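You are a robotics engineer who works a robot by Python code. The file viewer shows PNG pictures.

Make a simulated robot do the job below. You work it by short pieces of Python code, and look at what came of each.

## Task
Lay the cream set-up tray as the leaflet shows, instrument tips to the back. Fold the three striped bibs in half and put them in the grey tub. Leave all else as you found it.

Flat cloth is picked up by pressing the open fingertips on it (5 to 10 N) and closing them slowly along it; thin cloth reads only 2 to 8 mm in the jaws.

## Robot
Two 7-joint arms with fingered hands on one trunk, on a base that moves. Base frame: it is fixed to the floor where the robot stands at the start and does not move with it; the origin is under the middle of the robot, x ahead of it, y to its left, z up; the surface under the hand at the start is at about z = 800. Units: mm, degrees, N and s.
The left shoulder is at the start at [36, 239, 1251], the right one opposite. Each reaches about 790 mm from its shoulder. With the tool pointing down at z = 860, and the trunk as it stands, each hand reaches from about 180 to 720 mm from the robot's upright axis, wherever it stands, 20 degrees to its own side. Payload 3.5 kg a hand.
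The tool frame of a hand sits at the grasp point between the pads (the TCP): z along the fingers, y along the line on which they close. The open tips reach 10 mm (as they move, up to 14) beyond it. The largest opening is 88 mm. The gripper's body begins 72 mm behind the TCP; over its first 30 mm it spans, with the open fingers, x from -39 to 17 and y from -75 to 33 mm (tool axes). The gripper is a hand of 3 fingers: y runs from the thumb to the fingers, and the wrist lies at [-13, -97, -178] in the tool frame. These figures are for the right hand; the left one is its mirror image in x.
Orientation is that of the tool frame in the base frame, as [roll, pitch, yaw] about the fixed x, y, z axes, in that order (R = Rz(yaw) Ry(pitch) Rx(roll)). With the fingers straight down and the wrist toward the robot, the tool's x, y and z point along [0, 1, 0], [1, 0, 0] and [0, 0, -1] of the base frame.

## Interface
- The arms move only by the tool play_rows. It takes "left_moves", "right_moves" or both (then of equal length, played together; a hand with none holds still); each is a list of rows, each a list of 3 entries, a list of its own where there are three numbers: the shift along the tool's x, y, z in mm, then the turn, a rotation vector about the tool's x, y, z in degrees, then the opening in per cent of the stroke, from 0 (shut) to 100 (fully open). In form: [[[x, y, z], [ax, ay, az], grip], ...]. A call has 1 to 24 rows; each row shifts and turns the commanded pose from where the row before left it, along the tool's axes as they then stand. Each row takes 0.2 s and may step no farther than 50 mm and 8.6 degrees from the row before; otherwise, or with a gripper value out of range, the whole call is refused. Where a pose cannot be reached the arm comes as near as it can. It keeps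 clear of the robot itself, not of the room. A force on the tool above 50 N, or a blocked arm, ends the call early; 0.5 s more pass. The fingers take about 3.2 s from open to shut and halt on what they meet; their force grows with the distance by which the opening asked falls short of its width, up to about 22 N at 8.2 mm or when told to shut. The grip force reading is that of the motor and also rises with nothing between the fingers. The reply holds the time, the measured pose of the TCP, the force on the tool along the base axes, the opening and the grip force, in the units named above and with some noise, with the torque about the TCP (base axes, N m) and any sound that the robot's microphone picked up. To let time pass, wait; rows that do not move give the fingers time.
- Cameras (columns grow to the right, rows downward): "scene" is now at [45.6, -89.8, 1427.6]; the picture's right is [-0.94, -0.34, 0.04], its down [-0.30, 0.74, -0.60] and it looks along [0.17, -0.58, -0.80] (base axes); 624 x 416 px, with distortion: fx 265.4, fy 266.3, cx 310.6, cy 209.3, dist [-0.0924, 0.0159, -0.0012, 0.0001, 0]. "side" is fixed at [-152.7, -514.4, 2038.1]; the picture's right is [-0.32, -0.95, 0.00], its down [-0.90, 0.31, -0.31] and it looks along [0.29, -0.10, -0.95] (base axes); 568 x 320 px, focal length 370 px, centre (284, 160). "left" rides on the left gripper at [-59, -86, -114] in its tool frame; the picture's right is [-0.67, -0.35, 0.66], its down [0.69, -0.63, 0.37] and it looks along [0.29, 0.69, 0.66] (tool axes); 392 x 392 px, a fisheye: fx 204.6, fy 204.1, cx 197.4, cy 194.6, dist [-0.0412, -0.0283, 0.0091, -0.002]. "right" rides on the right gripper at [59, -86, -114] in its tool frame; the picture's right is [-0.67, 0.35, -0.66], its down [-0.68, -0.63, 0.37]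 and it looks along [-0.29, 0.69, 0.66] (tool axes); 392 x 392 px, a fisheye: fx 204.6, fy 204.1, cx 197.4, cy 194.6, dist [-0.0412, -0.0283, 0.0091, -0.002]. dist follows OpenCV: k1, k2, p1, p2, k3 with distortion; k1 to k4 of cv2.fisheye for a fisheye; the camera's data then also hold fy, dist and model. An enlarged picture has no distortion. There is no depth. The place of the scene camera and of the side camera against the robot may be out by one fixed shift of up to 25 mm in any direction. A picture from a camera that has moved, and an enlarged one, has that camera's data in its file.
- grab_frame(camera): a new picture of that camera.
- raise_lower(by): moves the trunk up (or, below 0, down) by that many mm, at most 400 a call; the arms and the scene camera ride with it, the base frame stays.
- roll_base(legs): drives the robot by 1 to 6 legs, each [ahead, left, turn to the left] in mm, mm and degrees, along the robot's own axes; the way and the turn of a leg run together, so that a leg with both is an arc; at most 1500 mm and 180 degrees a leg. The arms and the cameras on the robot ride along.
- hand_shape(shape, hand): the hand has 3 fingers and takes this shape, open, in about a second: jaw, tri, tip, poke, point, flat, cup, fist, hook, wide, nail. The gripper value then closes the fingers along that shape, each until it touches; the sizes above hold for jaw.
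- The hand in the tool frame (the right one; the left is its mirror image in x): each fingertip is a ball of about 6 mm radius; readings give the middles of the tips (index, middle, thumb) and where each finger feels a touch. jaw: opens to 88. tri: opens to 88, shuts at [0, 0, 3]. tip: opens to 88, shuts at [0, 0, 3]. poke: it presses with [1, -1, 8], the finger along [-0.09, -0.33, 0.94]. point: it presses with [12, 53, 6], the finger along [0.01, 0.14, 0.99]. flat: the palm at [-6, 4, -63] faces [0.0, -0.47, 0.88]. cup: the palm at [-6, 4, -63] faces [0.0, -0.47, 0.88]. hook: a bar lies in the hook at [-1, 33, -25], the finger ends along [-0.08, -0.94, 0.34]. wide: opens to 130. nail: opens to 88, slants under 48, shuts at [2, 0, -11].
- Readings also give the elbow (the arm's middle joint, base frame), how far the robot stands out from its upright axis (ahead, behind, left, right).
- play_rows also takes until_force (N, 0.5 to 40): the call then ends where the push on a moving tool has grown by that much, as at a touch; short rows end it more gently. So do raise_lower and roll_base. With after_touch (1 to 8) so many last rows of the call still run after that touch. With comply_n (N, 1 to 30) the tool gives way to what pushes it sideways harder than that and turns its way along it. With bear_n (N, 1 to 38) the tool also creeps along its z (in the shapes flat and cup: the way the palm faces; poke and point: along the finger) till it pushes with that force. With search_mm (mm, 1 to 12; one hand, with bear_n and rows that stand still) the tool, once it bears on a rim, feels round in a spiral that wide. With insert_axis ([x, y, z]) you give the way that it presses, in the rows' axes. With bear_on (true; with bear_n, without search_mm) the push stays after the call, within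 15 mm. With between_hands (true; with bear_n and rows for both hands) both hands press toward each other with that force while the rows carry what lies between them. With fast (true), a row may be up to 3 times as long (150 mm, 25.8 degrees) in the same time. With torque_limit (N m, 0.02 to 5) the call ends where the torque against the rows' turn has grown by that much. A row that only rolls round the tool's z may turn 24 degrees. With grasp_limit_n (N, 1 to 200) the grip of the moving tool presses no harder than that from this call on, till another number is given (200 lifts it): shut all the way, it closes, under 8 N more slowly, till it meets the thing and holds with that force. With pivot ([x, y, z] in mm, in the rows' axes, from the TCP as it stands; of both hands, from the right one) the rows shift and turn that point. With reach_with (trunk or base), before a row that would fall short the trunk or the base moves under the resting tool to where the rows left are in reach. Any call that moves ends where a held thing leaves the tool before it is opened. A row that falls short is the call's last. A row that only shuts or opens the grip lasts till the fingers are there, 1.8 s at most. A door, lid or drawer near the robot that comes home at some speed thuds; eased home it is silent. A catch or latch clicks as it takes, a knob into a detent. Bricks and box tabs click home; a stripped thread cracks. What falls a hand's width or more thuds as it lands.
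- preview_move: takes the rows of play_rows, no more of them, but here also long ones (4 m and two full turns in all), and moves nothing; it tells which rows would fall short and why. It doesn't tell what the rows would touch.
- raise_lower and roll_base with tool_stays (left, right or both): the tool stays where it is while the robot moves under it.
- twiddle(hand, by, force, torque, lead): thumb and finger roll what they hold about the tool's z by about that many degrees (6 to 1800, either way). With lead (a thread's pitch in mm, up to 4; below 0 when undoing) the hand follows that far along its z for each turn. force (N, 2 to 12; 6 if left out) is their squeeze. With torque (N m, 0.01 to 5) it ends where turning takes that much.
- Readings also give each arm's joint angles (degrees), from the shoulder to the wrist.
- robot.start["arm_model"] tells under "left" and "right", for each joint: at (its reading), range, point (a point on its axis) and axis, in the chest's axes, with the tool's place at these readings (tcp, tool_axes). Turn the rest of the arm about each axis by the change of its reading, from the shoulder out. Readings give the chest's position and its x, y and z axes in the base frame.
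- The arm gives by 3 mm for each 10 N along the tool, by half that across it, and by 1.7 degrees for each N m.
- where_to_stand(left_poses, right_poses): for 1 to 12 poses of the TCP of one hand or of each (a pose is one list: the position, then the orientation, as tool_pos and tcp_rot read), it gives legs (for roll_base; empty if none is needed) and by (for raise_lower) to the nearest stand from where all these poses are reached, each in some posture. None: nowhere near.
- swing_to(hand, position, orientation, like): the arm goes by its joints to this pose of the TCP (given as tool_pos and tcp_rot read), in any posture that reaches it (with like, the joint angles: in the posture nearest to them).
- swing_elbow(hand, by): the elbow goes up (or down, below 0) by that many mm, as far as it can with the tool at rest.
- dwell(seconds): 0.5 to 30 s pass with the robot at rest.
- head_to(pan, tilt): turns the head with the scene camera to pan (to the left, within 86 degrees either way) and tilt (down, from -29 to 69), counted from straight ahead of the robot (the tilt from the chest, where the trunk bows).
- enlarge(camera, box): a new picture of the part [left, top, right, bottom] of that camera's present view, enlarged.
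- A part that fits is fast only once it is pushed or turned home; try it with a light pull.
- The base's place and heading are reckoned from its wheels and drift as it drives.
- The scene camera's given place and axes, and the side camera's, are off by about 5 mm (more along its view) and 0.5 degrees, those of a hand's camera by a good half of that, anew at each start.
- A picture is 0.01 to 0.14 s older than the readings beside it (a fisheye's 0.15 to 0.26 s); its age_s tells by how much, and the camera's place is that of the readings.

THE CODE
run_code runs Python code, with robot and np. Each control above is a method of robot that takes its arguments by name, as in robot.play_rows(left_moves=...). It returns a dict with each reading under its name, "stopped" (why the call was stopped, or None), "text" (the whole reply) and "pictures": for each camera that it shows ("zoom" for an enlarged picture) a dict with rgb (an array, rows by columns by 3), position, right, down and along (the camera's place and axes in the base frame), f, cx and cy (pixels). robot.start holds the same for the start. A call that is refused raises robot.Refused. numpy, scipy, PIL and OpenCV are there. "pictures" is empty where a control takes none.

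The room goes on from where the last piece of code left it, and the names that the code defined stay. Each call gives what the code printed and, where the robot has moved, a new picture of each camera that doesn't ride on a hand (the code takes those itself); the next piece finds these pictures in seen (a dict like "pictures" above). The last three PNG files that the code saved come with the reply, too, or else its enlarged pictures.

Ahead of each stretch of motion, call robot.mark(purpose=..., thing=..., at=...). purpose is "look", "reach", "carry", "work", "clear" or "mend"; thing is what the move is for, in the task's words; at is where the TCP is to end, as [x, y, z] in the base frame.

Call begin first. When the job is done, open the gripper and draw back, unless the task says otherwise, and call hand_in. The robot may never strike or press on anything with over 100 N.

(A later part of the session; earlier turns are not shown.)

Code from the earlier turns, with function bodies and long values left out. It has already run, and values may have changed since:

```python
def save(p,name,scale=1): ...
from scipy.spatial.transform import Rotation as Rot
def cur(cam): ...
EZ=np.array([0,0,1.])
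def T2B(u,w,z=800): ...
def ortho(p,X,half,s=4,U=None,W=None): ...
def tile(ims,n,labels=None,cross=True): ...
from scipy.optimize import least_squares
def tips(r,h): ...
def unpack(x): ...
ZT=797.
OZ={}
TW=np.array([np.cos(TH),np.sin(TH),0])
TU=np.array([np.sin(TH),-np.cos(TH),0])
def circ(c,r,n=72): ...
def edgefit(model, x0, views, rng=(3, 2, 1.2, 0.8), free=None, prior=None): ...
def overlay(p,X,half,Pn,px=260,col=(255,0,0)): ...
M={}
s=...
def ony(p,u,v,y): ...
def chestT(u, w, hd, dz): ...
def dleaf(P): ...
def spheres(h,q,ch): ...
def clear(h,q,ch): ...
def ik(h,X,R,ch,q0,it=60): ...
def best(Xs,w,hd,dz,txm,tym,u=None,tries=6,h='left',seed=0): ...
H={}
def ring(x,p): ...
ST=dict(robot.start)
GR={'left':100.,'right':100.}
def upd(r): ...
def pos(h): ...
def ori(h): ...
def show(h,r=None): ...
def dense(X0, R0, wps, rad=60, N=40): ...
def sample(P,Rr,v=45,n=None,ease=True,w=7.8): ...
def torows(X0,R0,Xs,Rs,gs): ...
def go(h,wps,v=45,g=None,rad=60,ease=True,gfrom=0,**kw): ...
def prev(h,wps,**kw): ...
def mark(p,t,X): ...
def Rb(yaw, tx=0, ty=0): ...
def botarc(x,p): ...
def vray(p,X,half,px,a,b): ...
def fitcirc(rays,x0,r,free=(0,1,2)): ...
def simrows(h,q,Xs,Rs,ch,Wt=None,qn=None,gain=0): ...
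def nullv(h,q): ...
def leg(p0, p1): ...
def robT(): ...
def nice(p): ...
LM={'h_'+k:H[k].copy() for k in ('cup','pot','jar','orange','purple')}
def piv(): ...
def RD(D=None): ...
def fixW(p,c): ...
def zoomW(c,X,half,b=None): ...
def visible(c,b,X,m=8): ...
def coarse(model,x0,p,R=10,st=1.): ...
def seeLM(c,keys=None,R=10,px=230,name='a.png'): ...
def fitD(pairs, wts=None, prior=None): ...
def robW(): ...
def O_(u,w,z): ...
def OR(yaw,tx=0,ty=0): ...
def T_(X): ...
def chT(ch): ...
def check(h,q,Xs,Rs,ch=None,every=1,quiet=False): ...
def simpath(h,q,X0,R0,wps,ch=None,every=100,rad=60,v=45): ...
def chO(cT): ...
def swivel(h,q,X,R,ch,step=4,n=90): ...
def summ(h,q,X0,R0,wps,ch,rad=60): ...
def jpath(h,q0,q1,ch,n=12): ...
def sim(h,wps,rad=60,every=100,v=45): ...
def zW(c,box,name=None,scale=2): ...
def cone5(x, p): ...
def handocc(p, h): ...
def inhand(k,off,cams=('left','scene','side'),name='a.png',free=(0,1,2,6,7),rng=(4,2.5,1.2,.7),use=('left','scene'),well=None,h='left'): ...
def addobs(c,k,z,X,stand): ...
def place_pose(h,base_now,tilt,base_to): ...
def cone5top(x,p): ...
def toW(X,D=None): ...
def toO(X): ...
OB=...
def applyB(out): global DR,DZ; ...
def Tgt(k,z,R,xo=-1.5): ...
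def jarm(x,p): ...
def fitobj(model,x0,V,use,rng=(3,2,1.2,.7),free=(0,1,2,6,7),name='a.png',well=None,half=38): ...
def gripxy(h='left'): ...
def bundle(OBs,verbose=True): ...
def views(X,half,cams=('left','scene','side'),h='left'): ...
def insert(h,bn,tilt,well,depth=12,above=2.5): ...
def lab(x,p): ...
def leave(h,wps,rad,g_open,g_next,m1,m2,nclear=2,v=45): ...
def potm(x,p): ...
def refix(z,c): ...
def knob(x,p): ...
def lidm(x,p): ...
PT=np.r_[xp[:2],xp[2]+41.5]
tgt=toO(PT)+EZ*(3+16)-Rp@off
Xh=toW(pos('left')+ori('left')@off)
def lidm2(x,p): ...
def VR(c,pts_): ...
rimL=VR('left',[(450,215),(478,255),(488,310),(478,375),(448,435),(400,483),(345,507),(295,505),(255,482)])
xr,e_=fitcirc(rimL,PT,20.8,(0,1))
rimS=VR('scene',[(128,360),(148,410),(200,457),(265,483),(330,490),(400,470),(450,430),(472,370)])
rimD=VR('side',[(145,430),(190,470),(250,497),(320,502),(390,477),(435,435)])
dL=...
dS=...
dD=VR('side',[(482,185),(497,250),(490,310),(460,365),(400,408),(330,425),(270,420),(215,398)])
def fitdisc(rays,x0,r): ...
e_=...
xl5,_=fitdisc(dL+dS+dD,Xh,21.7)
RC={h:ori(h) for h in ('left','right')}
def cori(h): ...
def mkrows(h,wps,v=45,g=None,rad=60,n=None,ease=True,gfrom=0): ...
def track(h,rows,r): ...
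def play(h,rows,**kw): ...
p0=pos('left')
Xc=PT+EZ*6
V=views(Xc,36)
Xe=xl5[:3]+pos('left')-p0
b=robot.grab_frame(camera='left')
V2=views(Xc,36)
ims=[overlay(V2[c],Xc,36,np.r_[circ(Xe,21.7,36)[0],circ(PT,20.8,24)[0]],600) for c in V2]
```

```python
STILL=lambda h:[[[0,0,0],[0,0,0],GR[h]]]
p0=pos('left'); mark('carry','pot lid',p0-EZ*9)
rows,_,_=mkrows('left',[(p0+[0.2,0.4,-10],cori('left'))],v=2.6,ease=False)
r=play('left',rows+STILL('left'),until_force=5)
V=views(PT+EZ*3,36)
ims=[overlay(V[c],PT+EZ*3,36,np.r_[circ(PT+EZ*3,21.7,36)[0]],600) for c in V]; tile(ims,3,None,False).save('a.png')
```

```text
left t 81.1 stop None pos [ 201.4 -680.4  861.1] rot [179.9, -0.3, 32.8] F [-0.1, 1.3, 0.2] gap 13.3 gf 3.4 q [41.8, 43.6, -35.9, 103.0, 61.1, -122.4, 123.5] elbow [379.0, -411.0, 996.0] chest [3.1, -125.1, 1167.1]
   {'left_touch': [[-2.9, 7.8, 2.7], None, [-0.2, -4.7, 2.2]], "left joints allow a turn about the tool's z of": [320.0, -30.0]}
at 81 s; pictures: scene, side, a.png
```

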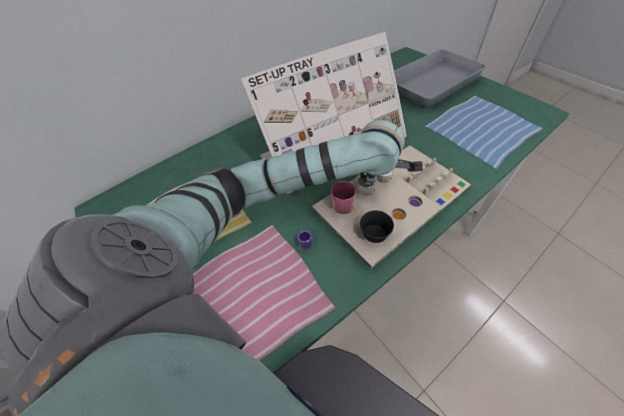

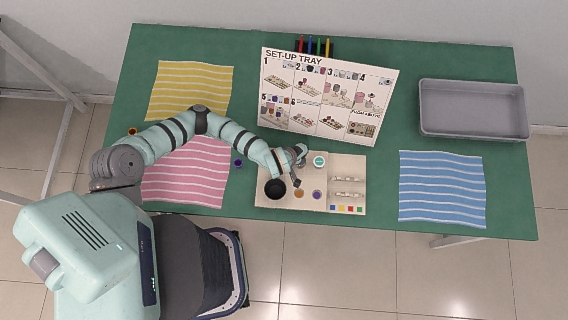

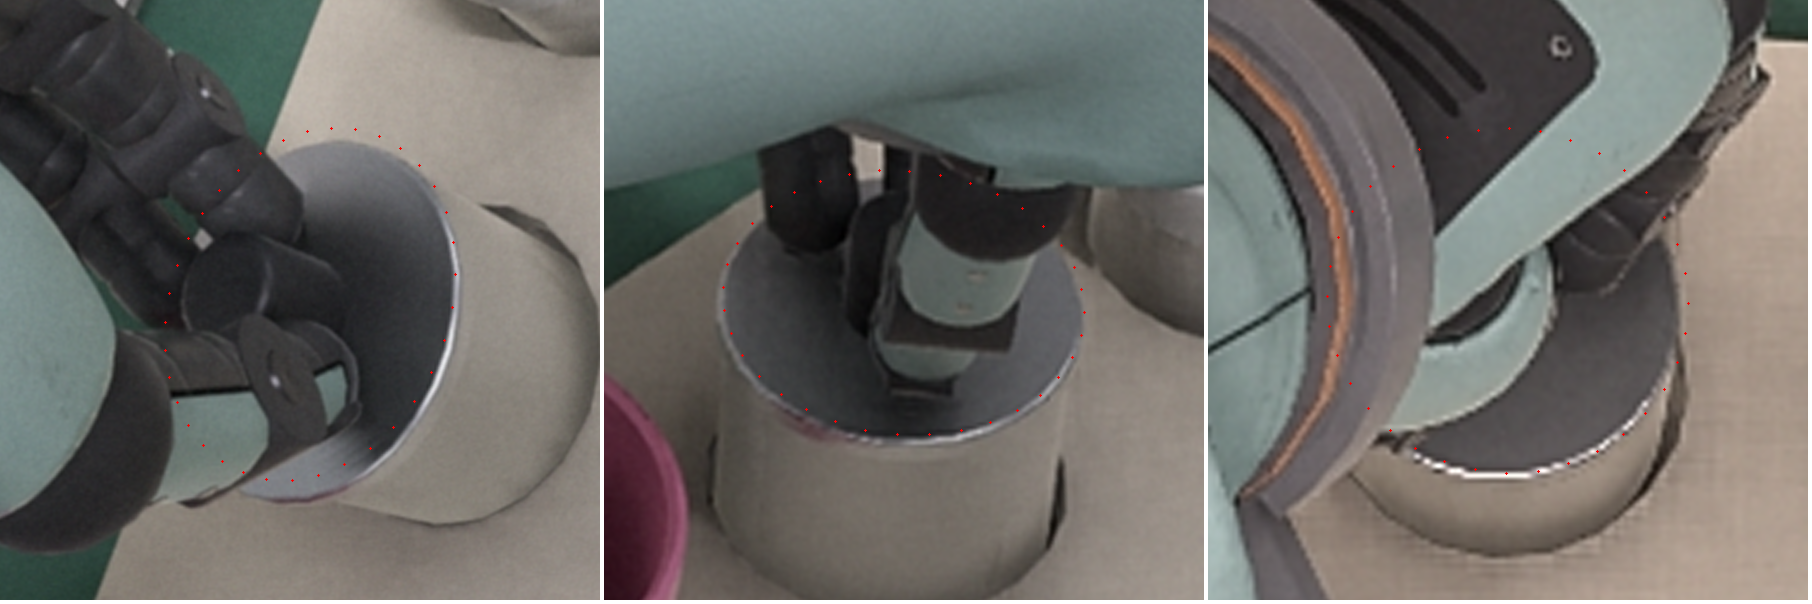

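```python
for yw in (-35,-20,-5):
    Rg=OR(yw); pre=Tgt('purple',856,Rg)
    wps=[(pos('left')+EZ*42,OR(-35)),(O_(540,190,903),OR((yw*3-35)/4)),(pre+EZ*20,Rg),(pre,Rg)]; rad=[22,40,15]
    sim('left',wps,rad,every=4); prev('left',wps,rad=rad)
```

```text
0 tcp [701. 197. 880.] q [  43.   44.  -34.  104.   64. -126.  125.] elb [ 389.  259. 1000.] leaf 131 low 151 lim 38 err 0.0
4 tcp [556. 190. 902.] q [  23.   57.  -26.  137.   81. -144.  145.] elb [ 281.  301. 1005.] leaf 163 low 156 lim 7 err 0.0
7 tcp [495. 181. 856.] q [   9.   59.  -28.  144.   63. -133.  141.] elb [214. 297. 997.] leaf 156 low 148 lim 0 err 0.0
   min leaf 131, arm over table 148, joint margin -1, err 0.0
8 rows: left fingertips at the last pose, as now bent (base frame): [[269.0, -497.0, 851.0], [281.0, -490.0, 851.0], [262.0, -476.0, 852.0]]
0 tcp [701. 197. 880.] q [  43.   44.  -34.  104.   64. -126.  125.] elb [ 389.  259. 1000.] leaf 131 low 151 lim 38 err 0.0
4 tcp [556. 190. 902.] q [  29.   58.  -32.  135.   97. -160.  172.] elb [ 304.  304. 1017.] leaf 162 low 168 lim 0 err 0.0
7 tcp [495. 181. 856.] q [  17.   59.  -36.  142.   86. -158.  178.] elb [251. 299. 999.] leaf 155 low 150 lim -6 err 0.0
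   min leaf 131, arm over table 145, joint margin -12, err 0.0
8 rows: in reach
0 tcp [701. 197. 880.] q [  43.   44.  -34.  104.   64. -126.  125.] elb [ 389.  259. 1000.] leaf 131 low 151 lim 38 err 0.0
4 tcp [556. 190. 902.] q [  42.   64.  -46.  133.  110. -162.  194.] elb [ 334.  319. 1064.] leaf 161 low 215 lim -22 err 0.0
7 tcp [495. 182. 856.] q [  39.   67.  -59.  139.  108. -160.  212.] elb [ 316.  324. 1065.] leaf 155 low 187 lim -40 err 0.0
   min leaf 131, arm over table 142, joint margin -42, err 0.0
8 rows: in reach
at 81 s; pictures: scene, side
```

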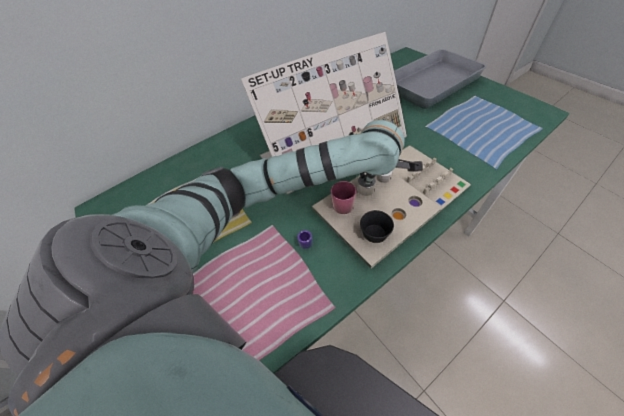

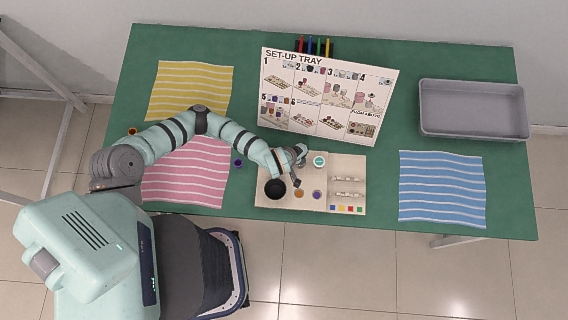

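```python
def prev(h,wps,**kw):
    rows,_,_=mkrows(h,wps,**kw); r=robot.preview_move(**{h+'_moves':rows[:24]}); k=[v for a,v in r.items() if 'short' in a]
    print(len(rows),'rows:',k if k else 'in reach'); return r
for yw in (-95,-115,-135):
    Rg=OR(yw); pre=Tgt('purple',856,Rg)
    wps=[(pos('left')+EZ*40,OR(-42)),(O_(560,200,900),OR((yw*2.5-35)/3.5)),(pre+EZ*18+TU*8,Rg),(pre,Rg)]; rad=[22,40,15]
    q,X,R=sim('left',wps,rad,every=5); prev('left',wps,rad=rad)
    w2=[(pre+EZ*10,Rg),(O_(600,150,915),OR(yw*.6-30)),(O_(769,94,895),OR(-75)),(O_(769,94,852),OR(-75))]
    simpath('left',q,X,R,w2)
```

```text
0 tcp [701. 197. 880.] q [  43.   45.  -35.  105.   63. -122.  121.] elb [ 385.  264. 1004.] leaf 132 low 155 lim 39 err 0.0
5 tcp [572. 198. 898.] q [ 15.  73. -19. 134.  64. -84.  79.] elb [ 228.  332. 1068.] leaf 161 low 219 lim 10 err 0.0
9 tcp [493. 180. 856.] q [-11.  80. -11. 139.  55. -55.  52.] elb [ 149.  327. 1103.] leaf 171 low 187 lim 5 err 0.0
   min leaf 132, arm over table 155, joint margin 5, err 0.0
10 rows: in reach
0 tcp [506. 177. 870.] q [ -7.  80. -12. 139.  58. -58.  54.] elb [ 163.  331. 1104.] leaf 178 low 201 lim 5 err 0.0
8 tcp [769.  94. 852.] q [ 49.  37. -43.  94.  53. -90.  79.] elb [ 427.  229. 1000.] leaf 175 low 151 lim 50 err 0.0
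   min leaf 172, arm over table 151, joint margin 5, err 0.0
0 tcp [701. 197. 879.] q [  43.   45.  -35.  105.   63. -122.  121.] elb [ 385.  264. 1003.] leaf 132 low 154 lim 39 err 0.0
5 tcp [612. 199. 900.] q [ 24.  67. -24. 127.  66. -89.  79.] elb [ 267.  326. 1051.] leaf 158 low 202 lim 17 err 0.0
10 tcp [513. 184. 879.] q [ -5.  86. -10. 133.  76. -47.  24.] elb [ 170.  337. 1131.] leaf 172 low 210 lim 11 err 0.0
12 tcp [493. 180. 856.] q [-10.  85. -11. 133.  76. -42.  15.] elb [ 158.  334. 1127.] leaf 168 low 187 lim 11 err 0.0
   min leaf 132, arm over table 154, joint margin 11, err 0.0
13 rows: in reach
0 tcp [504. 177. 869.] q [ -6.  85. -12. 133.  78. -45.  17.] elb [ 168.  336. 1129.] leaf 173 low 200 lim 11 err 0.0
9 tcp [769.  94. 852.] q [ 50.  37. -44.  94.  54. -90.  79.] elb [ 428.  230. 1003.] leaf 174 low 154 lim 50 err 0.0
   min leaf 172, arm over table 154, joint margin 10, err 0.0
0 tcp [701. 197. 880.] q [  43.   45.  -35.  105.   63. -122.  120.] elb [ 385.  264. 1004.] leaf 132 low 155 lim 39 err 0.0
5 tcp [627. 198. 901.] q [ 27.  66. -25. 124.  66. -87.  76.] elb [ 279.  324. 1048.] leaf 157 low 199 lim 20 err 0.0
10 tcp [544. 194. 892.] q [  5.  83. -13. 127.  88. -52.  15.] elb [ 194.  340. 1117.] leaf 164 low 223 lim 17 err 0.0
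14 tcp [493. 181. 856.] q [ -5.  83. -12. 126. 103. -50. -21.] elb [ 168.  334. 1115.] leaf 162 low 187 lim 18 err 0.0
   min leaf 132, arm over table 155, joint margin 17, err 0.0
15 rows: in reach
0 tcp [505. 177. 869.] q [ -1.  83. -13. 126. 104. -52. -18.] elb [ 179.  337. 1117.] leaf 166 low 200 lim 18 err 0.0
10 tcp [769.  94. 852.] q [ 50.  38. -45.  94.  54. -89.  80.] elb [ 429.  233. 1006.] leaf 174 low 157 lim 50 err 0.0
   min leaf 166, arm over table 157, joint margin 16, err 0.0
at 81 s; pictures: scene, side
```

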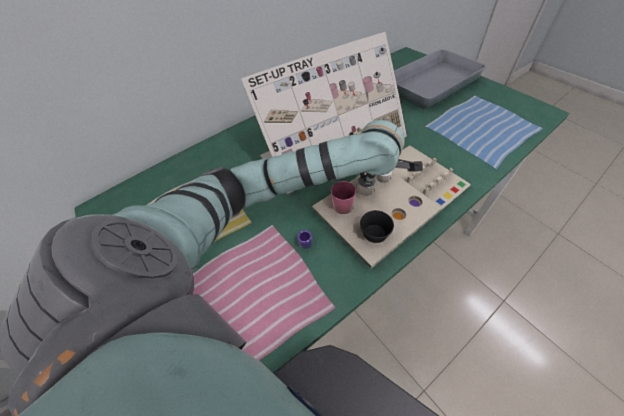

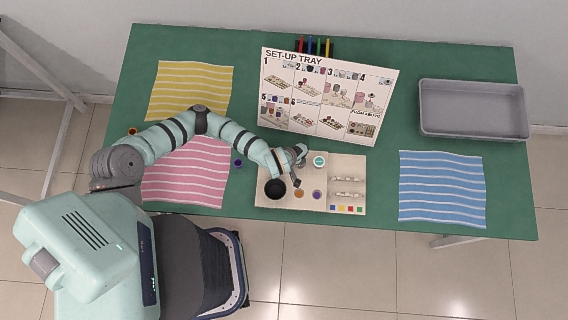

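```python
def leave(h,wps,rad,g_open,g_next,m1,m2,nclear=2,v=45):
    mark('clear',m1,wps[0][0]); r=play(h,[[[0,0,0],[0,0,0],g_open]])
    rows,Xs,_=mkrows(h,wps,g=g_open,rad=rad,v=v)
    rows=[[a,b,g_open if i<nclear else g_next] for i,(a,b,_) in enumerate(rows)]
    mark('reach',*m2); return play(h,rows+[[[0,0,0],[0,0,0],g_next]])
Rg=OR(-105); pre=Tgt('purple',856,Rg)
wps=[(pos('left')+EZ*40,OR(-40)),(O_(560,200,900),OR(-85)),(pre+EZ*18+TU*8,Rg),(pre,Rg)]; rad=[22,40,15]
r=leave('left',wps,rad,32,58,'pot lid',('purple dish',Tgt('purple',824,Rg)))
xi2,e_=edgefit(ring,np.r_[M['orange'][:2],829,12.5],[OZ[c,'orange'] for c in ('side','scene','left','right')],rng=(1.2,.6)); print(xi2-np.r_[M['orange'][:3],0],e_)
def dish(x,p):
    Rr_=Rot.from_rotvec(np.radians([x[6],x[7],0])).as_matrix(); ax=Rr_[:,2]; _,N=circ([0,0,0],1); N=N@Rr_.T
    Pn,Tn2,ok=cone5(x,p); ok=ok.copy()
    d=p['position']-Pn[:72]; ok[:72]&=(N*d).sum(1)<0
    Pi=x[:3]+ax*(xi2[2]-ZT)+N*xi2[3]; oki=np.ones(72,bool)
    if 'occ' in p: oki&=~p['occ'](Pi)
    return np.r_[Pn,Pi],np.r_[Tn2,np.cross(ax,N)],np.r_[ok,oki]
xo,e_=edgefit(dish,np.r_[M['orange'][:4],15.6,16,0,0],[OZ[c,'orange'] for c in ('side','scene','left','right')],rng=(1.2,.6),free=[3,4,5]); print(xo[3:],e_)
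M['orange'][3:]=xo[3:6]; M['purple'][3:]=xo[3:6]
V=views(M['purple'][:3]+EZ*15,32); x0=np.r_[M['purple'],0,0]
xa=fitobj(dish,x0,V,('left',),free=(0,1),half=32)
vs={c:zoomW(c,PT,38) for c in ('scene','side')}
tile([overlay(p,PT,38,circ(PT+EZ*3,21.7,24)[0],500) for p in vs.values()],2,None,False).save('b.png')
```

```text
left t 82.6 stop None pos [ 201.6 -680.8  861.2] rot [179.9, -0.3, 32.7] F [-0.2, 2.1, 1.1] gap 26.6 gf 0.0 q [41.8, 43.6, -35.9, 102.9, 61.0, -122.2, 123.4] elbow [379.0, -410.9, 997.0] chest [3.1, -125.0, 1167.1]
   {'left_mean force': [-0.11, 1.71, 0.51], 'left_touch': [[-8.6, 20.8, 10.5], None, None], 'right_mean force': [0.81, 0.67, 0.2], "left joints allow a turn about the tool's z of": [320.0, -30.0]}
left t 86.1 stop None pos [ 266.6 -482.6  854.2] rot [179.7, -0.3, -37.8] F [0.8, 1.7, -0.7] gap 50.7 gf 0.1 q [-12.4, 81.8, -9.5, 135.4, 63.3, -46.8, 33.3] elbow [534.0, -222.0, 1115.0] chest [4.1, -124.2, 1167.1]
   {"left joints allow a turn about the tool's z of": [270.0, -30.0]}
[-0.13 -0.01 31.88 11.94] 0.06765651439633191
[31.44 15.34 16.33  0.    0.  ] 0.11144020027676696
('left',) base [ 262.44 -484.74  797.  ] d [ 0.27 -1.36  0.  ] tilt [0. 0.] res 0.18
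at 86 s; pictures: scene, side, a.png, b.png
```

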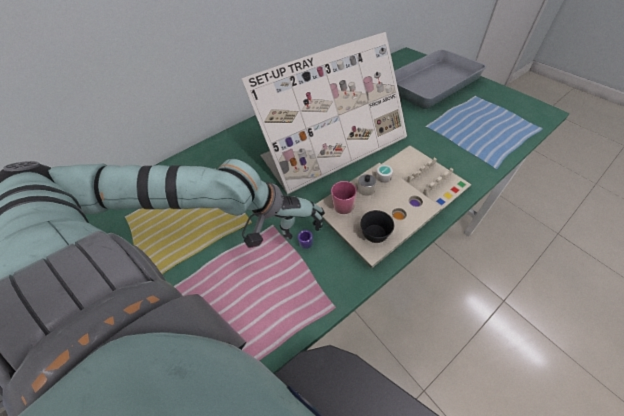

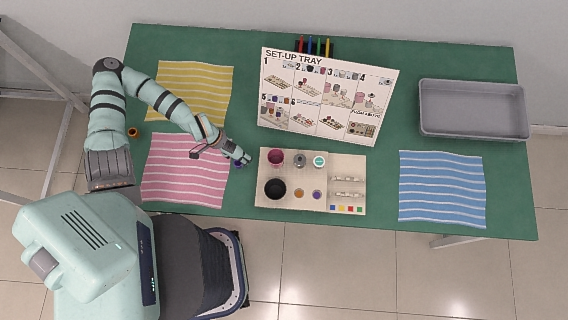

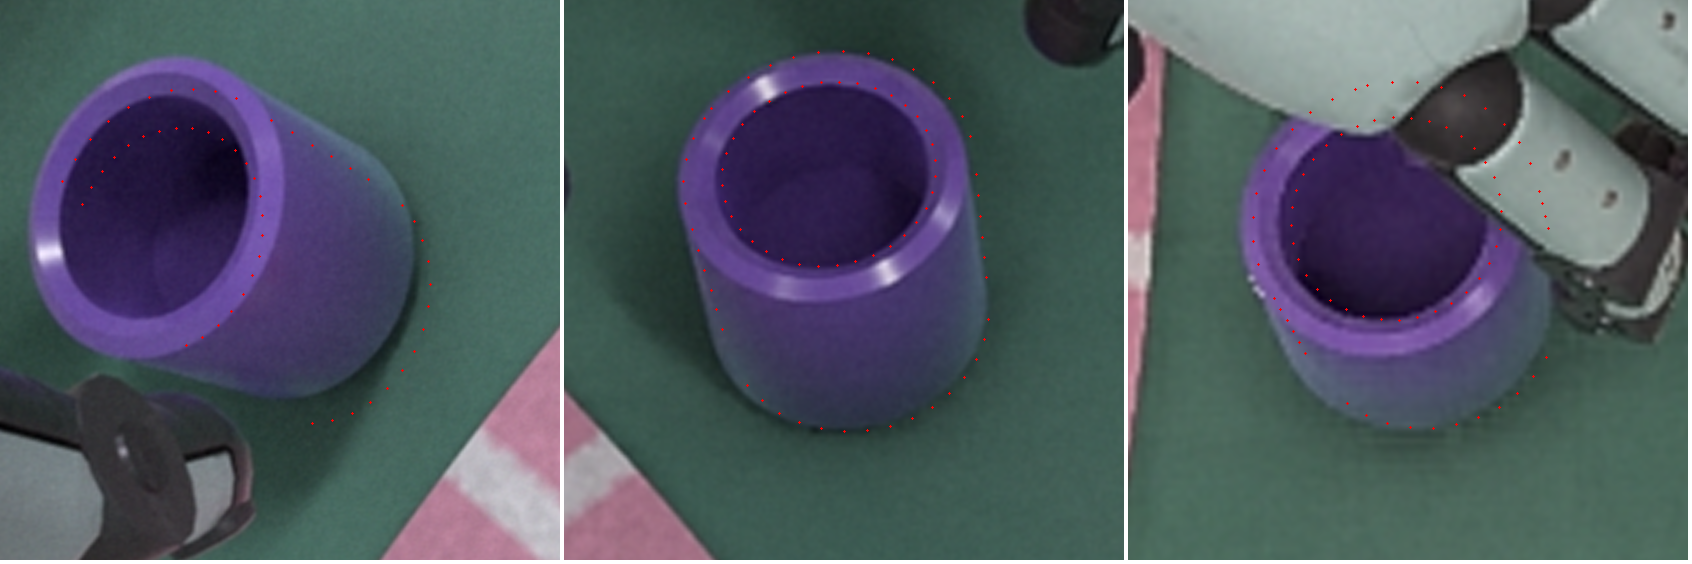

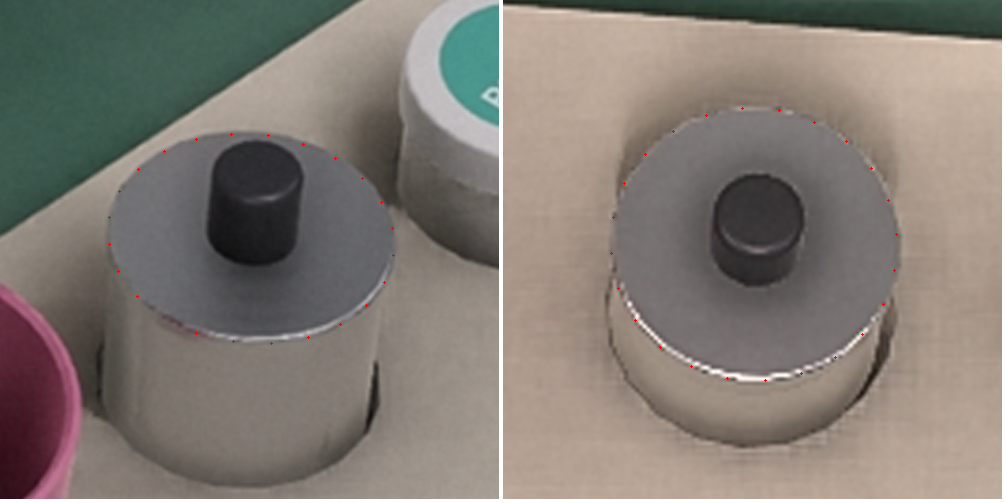

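```python
print([(i,o_[0][:2],o_[3]) for i,o_ in enumerate(OB) if o_[0]=='left'])
LM['i_purple']=np.r_[M['purple'][:2],xi2[2],xi2[3]]; LM['i_orange']=np.r_[M['orange'][:2],xi2[2],xi2[3]]
o=seeLM('left',['i_purple','h_cup'],R=7,name='a.png')
os_=seeLM('scene',['i_purple','h_orange','h_purple'],R=3,name=None)
# bib corners as extra landmarks
def corner(c,X,half=20,s=8):
    z=zoomW(c,X,(half+8,half+8,1)); return z,ortho(z,X,half,s)
CN={k:v for k,v in unpack(s.x)[2].items()} if False else None
cor={'pBR':np.array([364.5,-489.4,798.6]),'yFR':np.array([417.0,-470.5,798.6]),'pFR':T2B(449,27,798.6),'trayFL':T2B(563,37,815),'trayBL':T2B(563,249,815)}
ims=[];labs=[];CZ={}
for c in ('left','scene','side'):
    for k,X in cor.items():
        if visible(c,cur(c),X): CZ[c,k],im=corner(c,X,16,8)
        else: im=np.zeros((256,256,3),np.uint8)
        ims.append(im); labs.append(c+k)
tile(ims,5,labs).save('b.png'); save(cur('left'),'c.png',2)
```

```text
[(9, 'le', 'h_cup'), (10, 'le', 'h_pot'), (11, 'le', 'h_jar'), (12, 'le', 'h_orange'), (13, 'le', 'r_cup'), (14, 'le', 'r_jar'), (15, 'le', 'r_purple'), (16, 'le', 'h_pot'), (17, 'le', 'h_jar'), (18, 'le', 'h_orange'), (19, 'le', 'h_purple'), (20, 'le', 'h_cup'), (34, 'le', 'r_jar'), (35, 'le', 'g_jar'), (37, 'le', 'h_jar'), (38, 'le', 'h_purple'), (39, 'le', 'h_orange'), (40, 'le', 'h_pot'), (45, 'le', 'r_lid')]
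left i_purple [-2.63 -4.41] 1.61 0.11
left h_cup [-6.93  6.31] 0.65 0.31
scene i_purple [ 0.78 -0.7 ] 2.0 0.04
scene h_orange [0.01 0.  ] 2.0 0.07
scene h_purple [ 0.15 -0.07] 2.0 0.05
at 86 s; pictures: a.png, b.png, c.png
```

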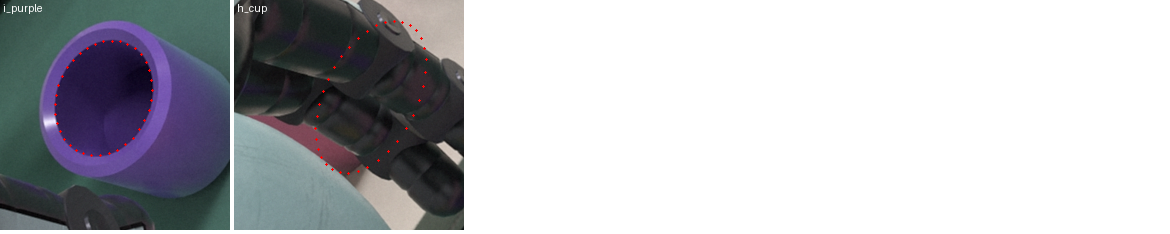

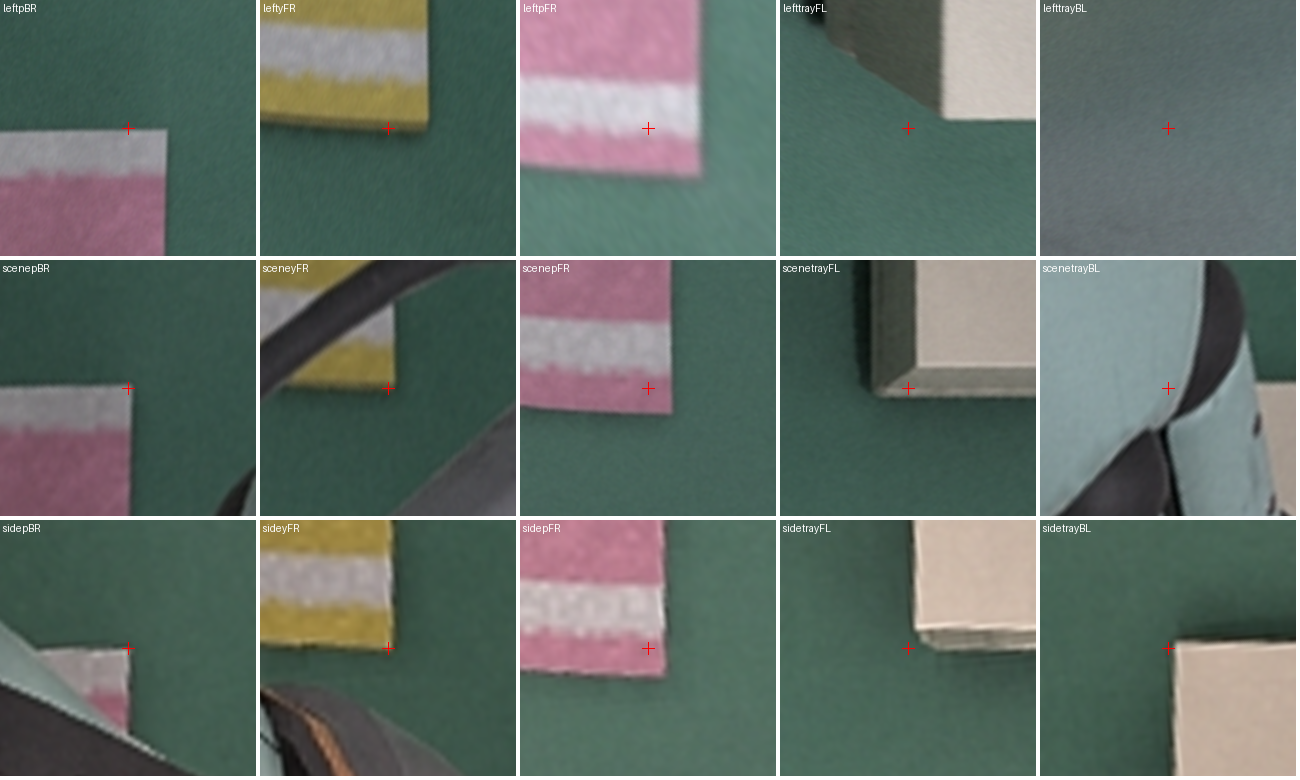

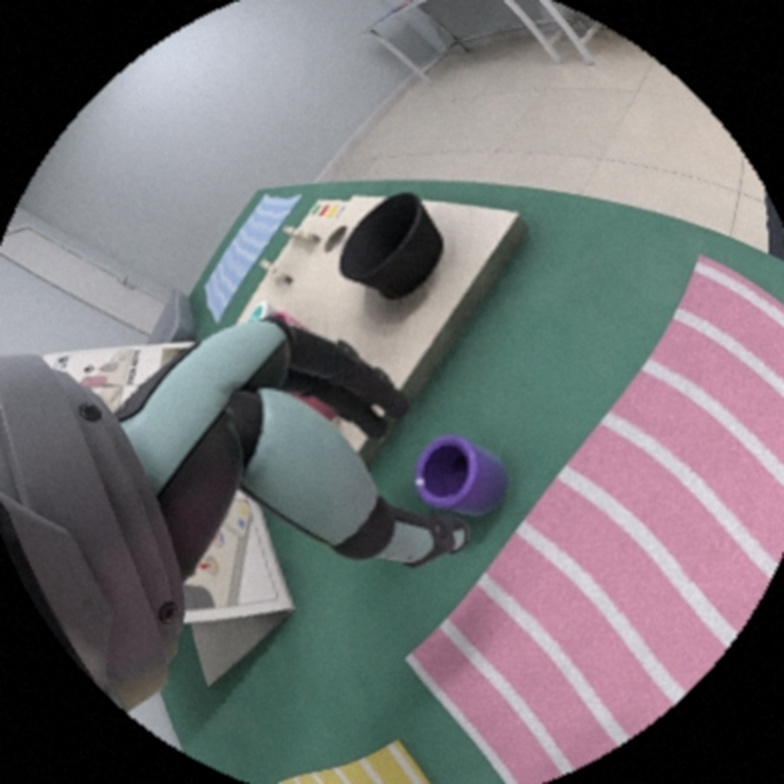

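```python
rdc={('left','pBR'):(167,129),('left','yFR'):(168,122),('left','pFR'):(181,177),('left','trayFL'):(163,119),('scene','pBR'):(132,124),('scene','yFR'):(135,125),('scene','pFR'):(152,154),('scene','trayFL'):(136,106),('side','pBR'):(129,128),('side','yFR'):(132,127),('side','pFR'):(145,156),('side','trayFL'):(136,107)}
for k in ('pBR','yFR','pFR','trayFL'):
    a,b=rdc['side',k]; LM['c_'+k]=np.r_[cor[k]+TU*(a-128)/8-TW*(b-128)/8,0]
for (c,k),(a,b) in rdc.items(): addobs(c,'c_'+k,CZ[c,k],cor[k]+TU*(a-128)/8-TW*(b-128)/8,'A')
addobs('left','i_purple',*o['i_purple'],'A'); addobs('scene','i_purple',*os_['i_purple'],'A')
stale={16,17,18,19,20,34,37,38,39,40,45}
OBS_=[o_ for i,o_ in enumerate(OB) if i not in stale]; OBstale=[OB[i] for i in stale]; OB=OBS_
out=bundle(OB); applyB(out)
o=seeLM('left',['i_purple'],R=6,name=None)
```

```text
left [ 1.66  0.86 -5.39] [ 0.46 -0.03  0.18] was [-1.68  0.03 -2.17  0.17 -0.03  0.02]
D [-0.45 -0.62 -0.27] -0.6130290442052978 scene [10.49  9.31 -0.76] [ 0.28 -0.48  0.4 ]
sd [1.26 1.16 1.39 0.08 0.12 0.09 1.15 0.99 0.11 1.75] cost 16.92461573903296
{'c_pBR': [-0.1, -0.1, 0.5], 'c_pFR': [-0.1, -0.2, 0.4], 'c_trayFL': [0.1, 0.1, -0.4], 'c_yFR': [-0.1, -0.1, 0.4], 'g_jar': [2.3, -0.3, -4.2], 'h_cup': [-0.1, 0.1, -0.1], 'h_jar': [-0.1, 0.1, -0.1], 'h_orange': [-0.0, 0.0, -0.1], 'h_pot': [-0.1, 0.0, -0.2], 'h_purple': [-0.0, -0.0, -0.2], 'i_purple': [0.4, -0.3, 0.5], 'r_cup': [-0.1, 0.0, -0.1], 'r_jar': [0.1, 0.1, -0.2], 'r_lid': [0.1, 0.1, 0.0], 'r_pot': [-0.2, 0.0, 0.1], 'r_purple': [0.0, 0.0, -0.2]}
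[('le', 'h_cup', 0.2), ('le', 'h_pot', 0.1), ('le', 'h_jar', 0.3), ('le', 'h_orange', 0.2), ('le', 'r_cup', 0.1), ('le', 'r_jar', 0.6), ('le', 'r_purple', 0.3), ('le', 'g_jar', 0.6), ('le', 'c_pBR', 0.4), ('le', 'c_yFR', 0.6), ('le', 'c_pFR', 0.1), ('le', 'c_trayFL', 0.5), ('le', 'i_purple', 0.2)] [-1.95  0.84]
left i_purple [-0.12 -0.27] 2.0 0.03
at 86 s; pictures: 675_zoom.png
```

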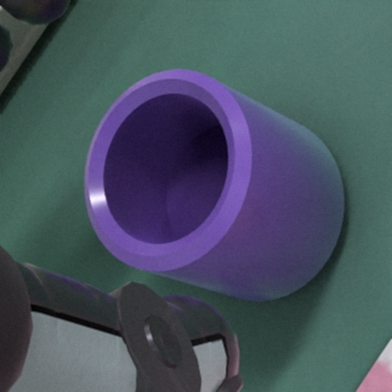

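```python
M['purple'][:2]=LM['i_purple'][:2]
tg=Tgt('purple',824.5,Rg,-1.0)+Rg@[0,1.0,0]
rows,_,_=mkrows('left',[(tg,Rg)],v=18)
r=play('left',rows+[[[0,0,0],[0,0,0],18]]*2,grasp_limit_n=8)
print(ST['left_fingertips'],T_(pos('left')),gripxy())
V=views(M['purple'][:3]+EZ*15,32); x0=np.r_[M['purple'],0,0]
xa=fitobj(dish,x0,V,('left',),half=32,name=None); xb=fitobj(dish,x0,V,('left','scene'),half=32)
off=ori('left').T@(toO(xb[:3])-pos('left')); print(off, ori('left').T@(toO(xb[:3]+Rot.from_rotvec(np.radians([xb[6],xb[7],0])).apply(EZ*24))-pos('left')))
z=V['left']; Tp=toW(tips(ST,'left')); ims=[]
for X in Tp:
    zz_=zoomW('left',X,16); d=X-zz_['position']; d/=np.linalg.norm(d); e1=np.cross(d,EZ); e1/=np.linalg.norm(e1); e2=np.cross(d,e1); a=np.linspace(0,6.283,24)[:,None]
    ims.append(overlay(zz_,X,16,X+6*(np.cos(a)*e1+np.sin(a)*e2),400))
tile(ims,3).save('b.png')
```

```text
left t 88.6 stop None pos [ 263.2 -481.6  824.9] rot [179.7, -0.2, -37.7] F [-1.2, 1.2, -0.6] gap 26.9 gf 6.1 q [-10.3, 76.3, -14.6, 132.6, 59.0, -47.3, 31.5] elbow [528.0, -217.0, 1084.0] chest [4.0, -124.2, 1167.1]
   {'left_mean force': [-1.22, 1.21, -0.56], 'left_touch': [[-3.7, 15.2, 3.1], [7.6, 14.1, 3.5], [-0.9, -16.2, 2.7]], 'right_mean force': [0.31, 1.11, 0.13], "left joints allow a turn about the tool's z of": [270.0, -120.0]}
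[[-5.0, 18.5, 2.6], [9.5, 17.9, 3.3], [-0.3, -20.5, 1.5]] [494.08 180.77 824.29] (array([ 0.97, -0.5 ]), array([ 1.48, -0.5 ]))
('left',) base [ 261.97 -484.88  796.76] d [-0.6  -1.23 -0.24] tilt [-0.25  2.75] res 0.07
('left', 'scene') base [ 262.65 -484.33  797.27] d [ 0.08 -0.68  0.27] tilt [-0.34  1.32] res 0.11
[ 1.75 -0.43 27.02] [ 2.18 -0.75  3.02]
at 89 s; pictures: scene, side, a.png, b.png
```

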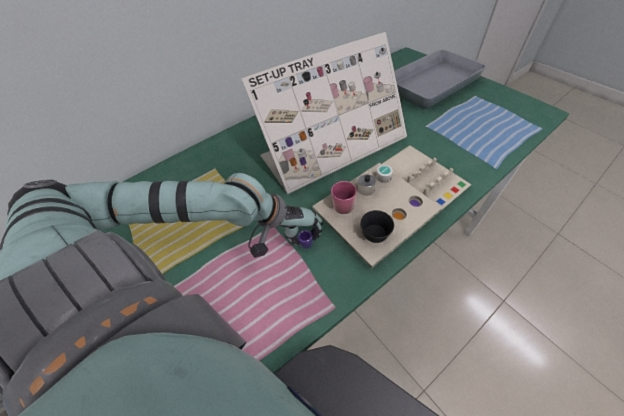

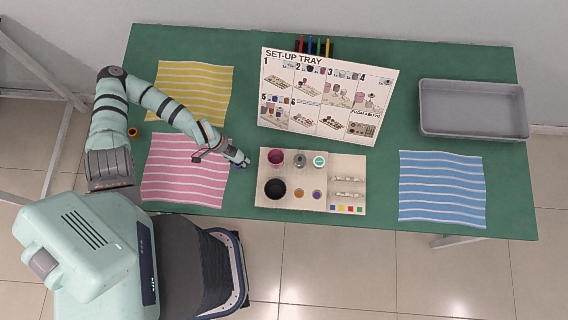

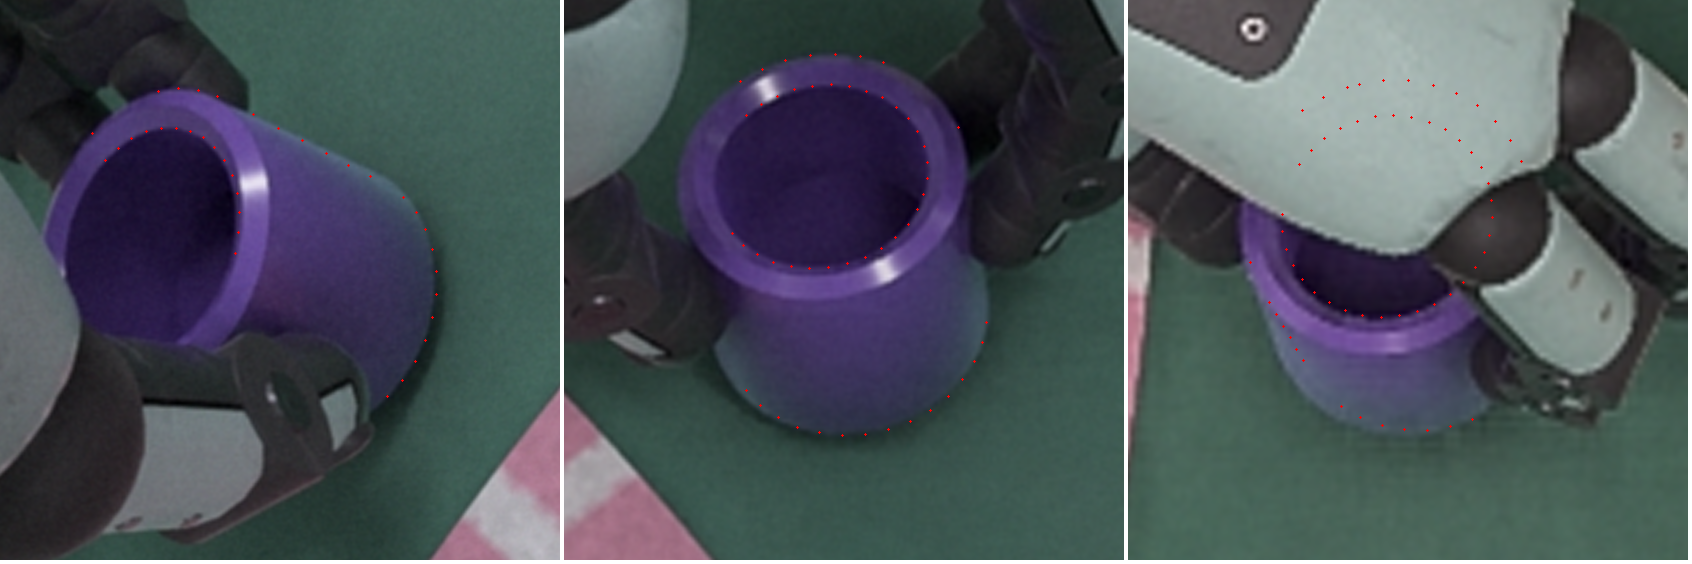

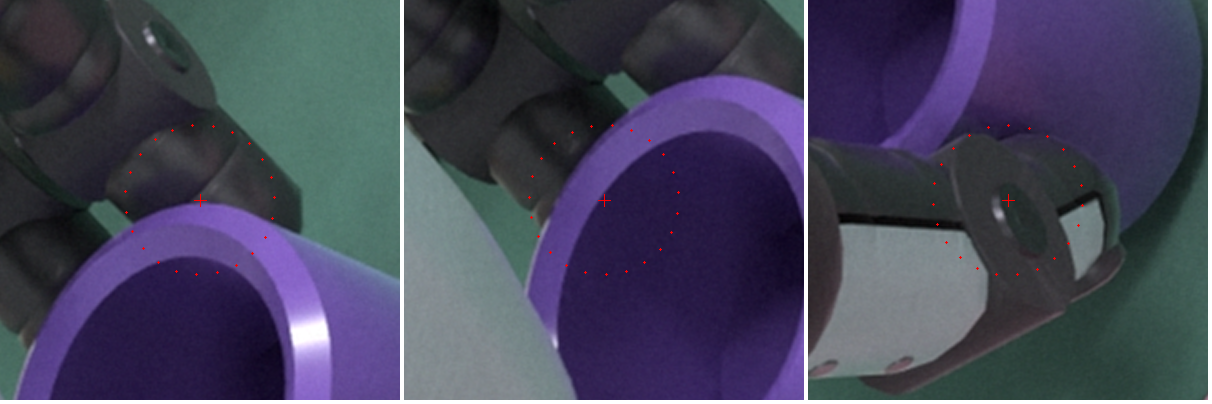

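```python
Rp=OR(-75); tgt=toO(H['purple'][:3])+EZ*9-Rp@off
wps=[(pos('left')+EZ*50+TU*12,Rg),(O_(600,135,900),OR(-92)),(tgt+EZ*42-TU*25,Rp),(tgt,Rp)]; rad=[30,50,35]
sim('left',wps,rad,every=3); prev('left',wps,rad=rad)
mark('carry','purple dish',tgt-EZ*20)
rows,_,_=mkrows('left',wps,rad=rad); r=play('left',rows+STILL('left'))
def over(k,model,off,keys):
    Xh=toW(pos('left')+ori('left')@off); V=views(Xh+EZ*10,34); x0=np.r_[Xh,M[k][3:],0,0]
    xa=fitobj(model,x0,V,('left',),name=None); xc=fitobj(model,x0,V,('scene','side'),name=None); xb=fitobj(model,x0,V,('left','scene','side'),well=H[k],half=34)
    print('to well: left',xa[:3]-H[k][:3],'scene+side',xc[:3]-H[k][:3],'all',xb[:3]-H[k][:3])
    o=seeLM('left',keys,R=3,name='b.png'); return xa,xb,xc,o
xa,xb,xc,o=over('purple',dish,off,['h_purple','h_orange'])
```

```text
0 tcp [498. 181. 842.] q [ -9.  78. -13. 134.  62. -49.  34.] elb [ 153.  329. 1093.] leaf 161 low 173 lim 10 err 0.0
3 tcp [588. 142. 895.] q [ 22.  67. -26. 133.  67. -81.  63.] elb [ 259.  327. 1046.] leaf 209 low 197 lim 11 err 0.0
6 tcp [705. 105. 895.] q [ 44.  46. -38. 113.  63. -99.  81.] elb [ 385.  271. 1009.] leaf 177 low 160 lim 31 err 0.0
9 tcp [770.  93. 851.] q [ 49.  36. -43.  94.  53. -91.  79.] elb [429. 227. 996.] leaf 173 low 147 lim 50 err 0.0
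   min leaf 161, arm over table 147, joint margin 8, err 0.0
10 rows: in reach
left t 91.8 stop None pos [  74.9 -700.8  850.7] rot [179.9, 0.0, -8.2] F [-1.4, 2.1, -1.0] gap 25.0 gf 8.3 q [48.6, 36.3, -42.4, 95.1, 53.0, -90.8, 78.6] elbow [334.0, -438.0, 997.0] chest [2.9, -125.5, 1167.0]
   {'left_touch': [[-2.7, 15.9, 3.0], [8.1, 15.3, 2.5], [0.1, -15.9, 1.9]], "left joints allow a turn about the tool's z of": [120.0, -110.0]}
('left',) base [  73.87 -701.8   822.89] d [ 0.4  -0.19 -0.18] tilt [-1.75  0.57] res 0.08
('scene', 'side') base [  71.73 -701.35  824.44] d [-1.74  0.26  1.37] tilt [-0.34  2.61] res 0.15
('left', 'scene', 'side') base [  72.25 -701.55  824.6 ] d [-1.21  0.06  1.53] tilt [-3.77  2.52] res 0.25
to well: left [0.28 0.97 8.36] scene+side [-1.86  1.42  9.91] all [-1.34  1.22 10.07]
left h_purple [0.78 2.07] 1.07 0.08
left h_orange [0.8  1.91] 1.97 0.08
at 92 s; pictures: scene, side, a.png, b.png
```

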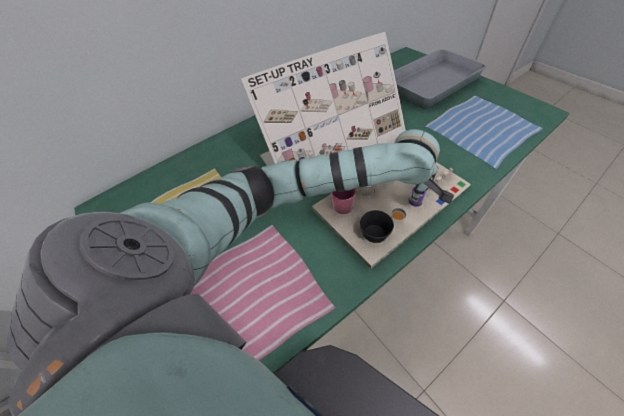

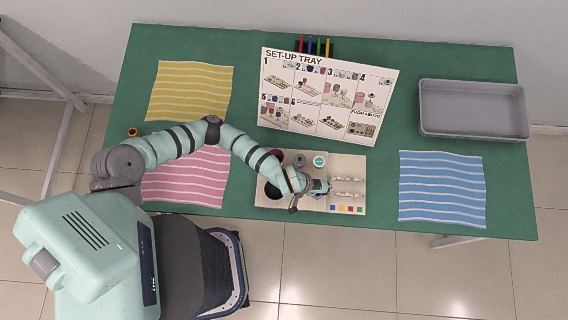

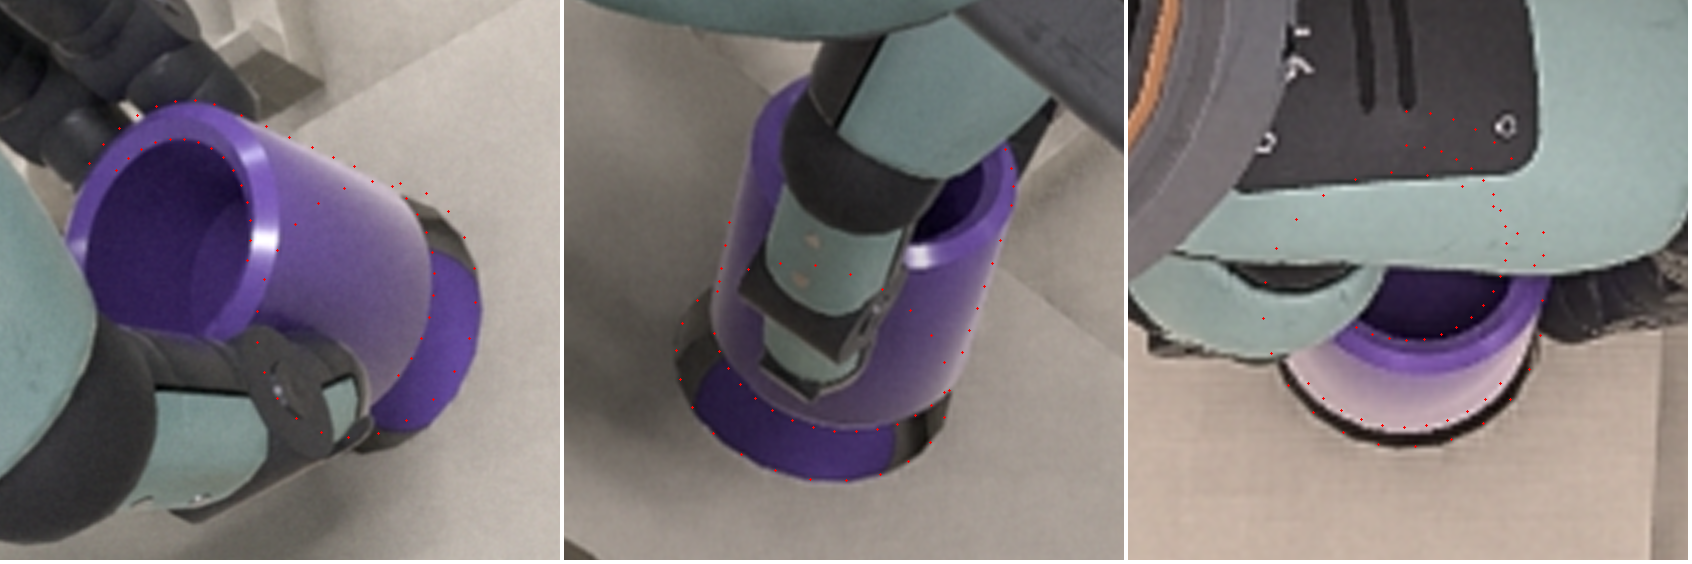

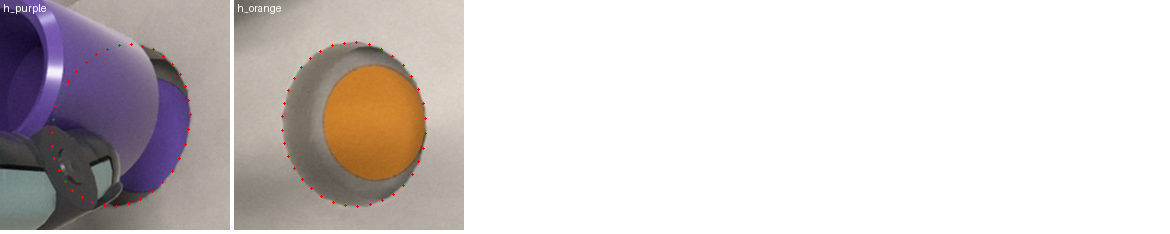

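```python
def joint(k,model,xa,o,name='a.png'):
    sh=np.mean([(x_-LM[kk])[:3] for kk,(z,x_) in o.items()],0)
    V=views(xa[:3]+EZ*10,34); V['left']['position']=V['left']['position']-sh
    def basearc(x,p):
        Pn,Tn,ok=model(x,p); ok=ok.copy()
        if p is not V['left']: ok[:72]=False; ok[168:]=False
        return Pn,Tn,ok
    x=fitobj(basearc,xa-np.r_[sh,0,0,0,0,0],V,('left','scene','side'),well=H[k],half=34,name=name,rng=(2.5,1.5,1,.6)); print('to well',x[:3]-H[k][:3]); return x
for k,(z,x_) in o.items(): addobs('left',k,z,x_,'A')
xj=joint('purple',dish,xa,o)
```

```text
('left', 'scene', 'side') base [  72.07 -701.19  824.76] d [-1.    2.6   1.87] tilt [-0.06  1.35] res 0.17
to well [-1.52  1.58 10.23]
at 92 s; pictures: a.png
```

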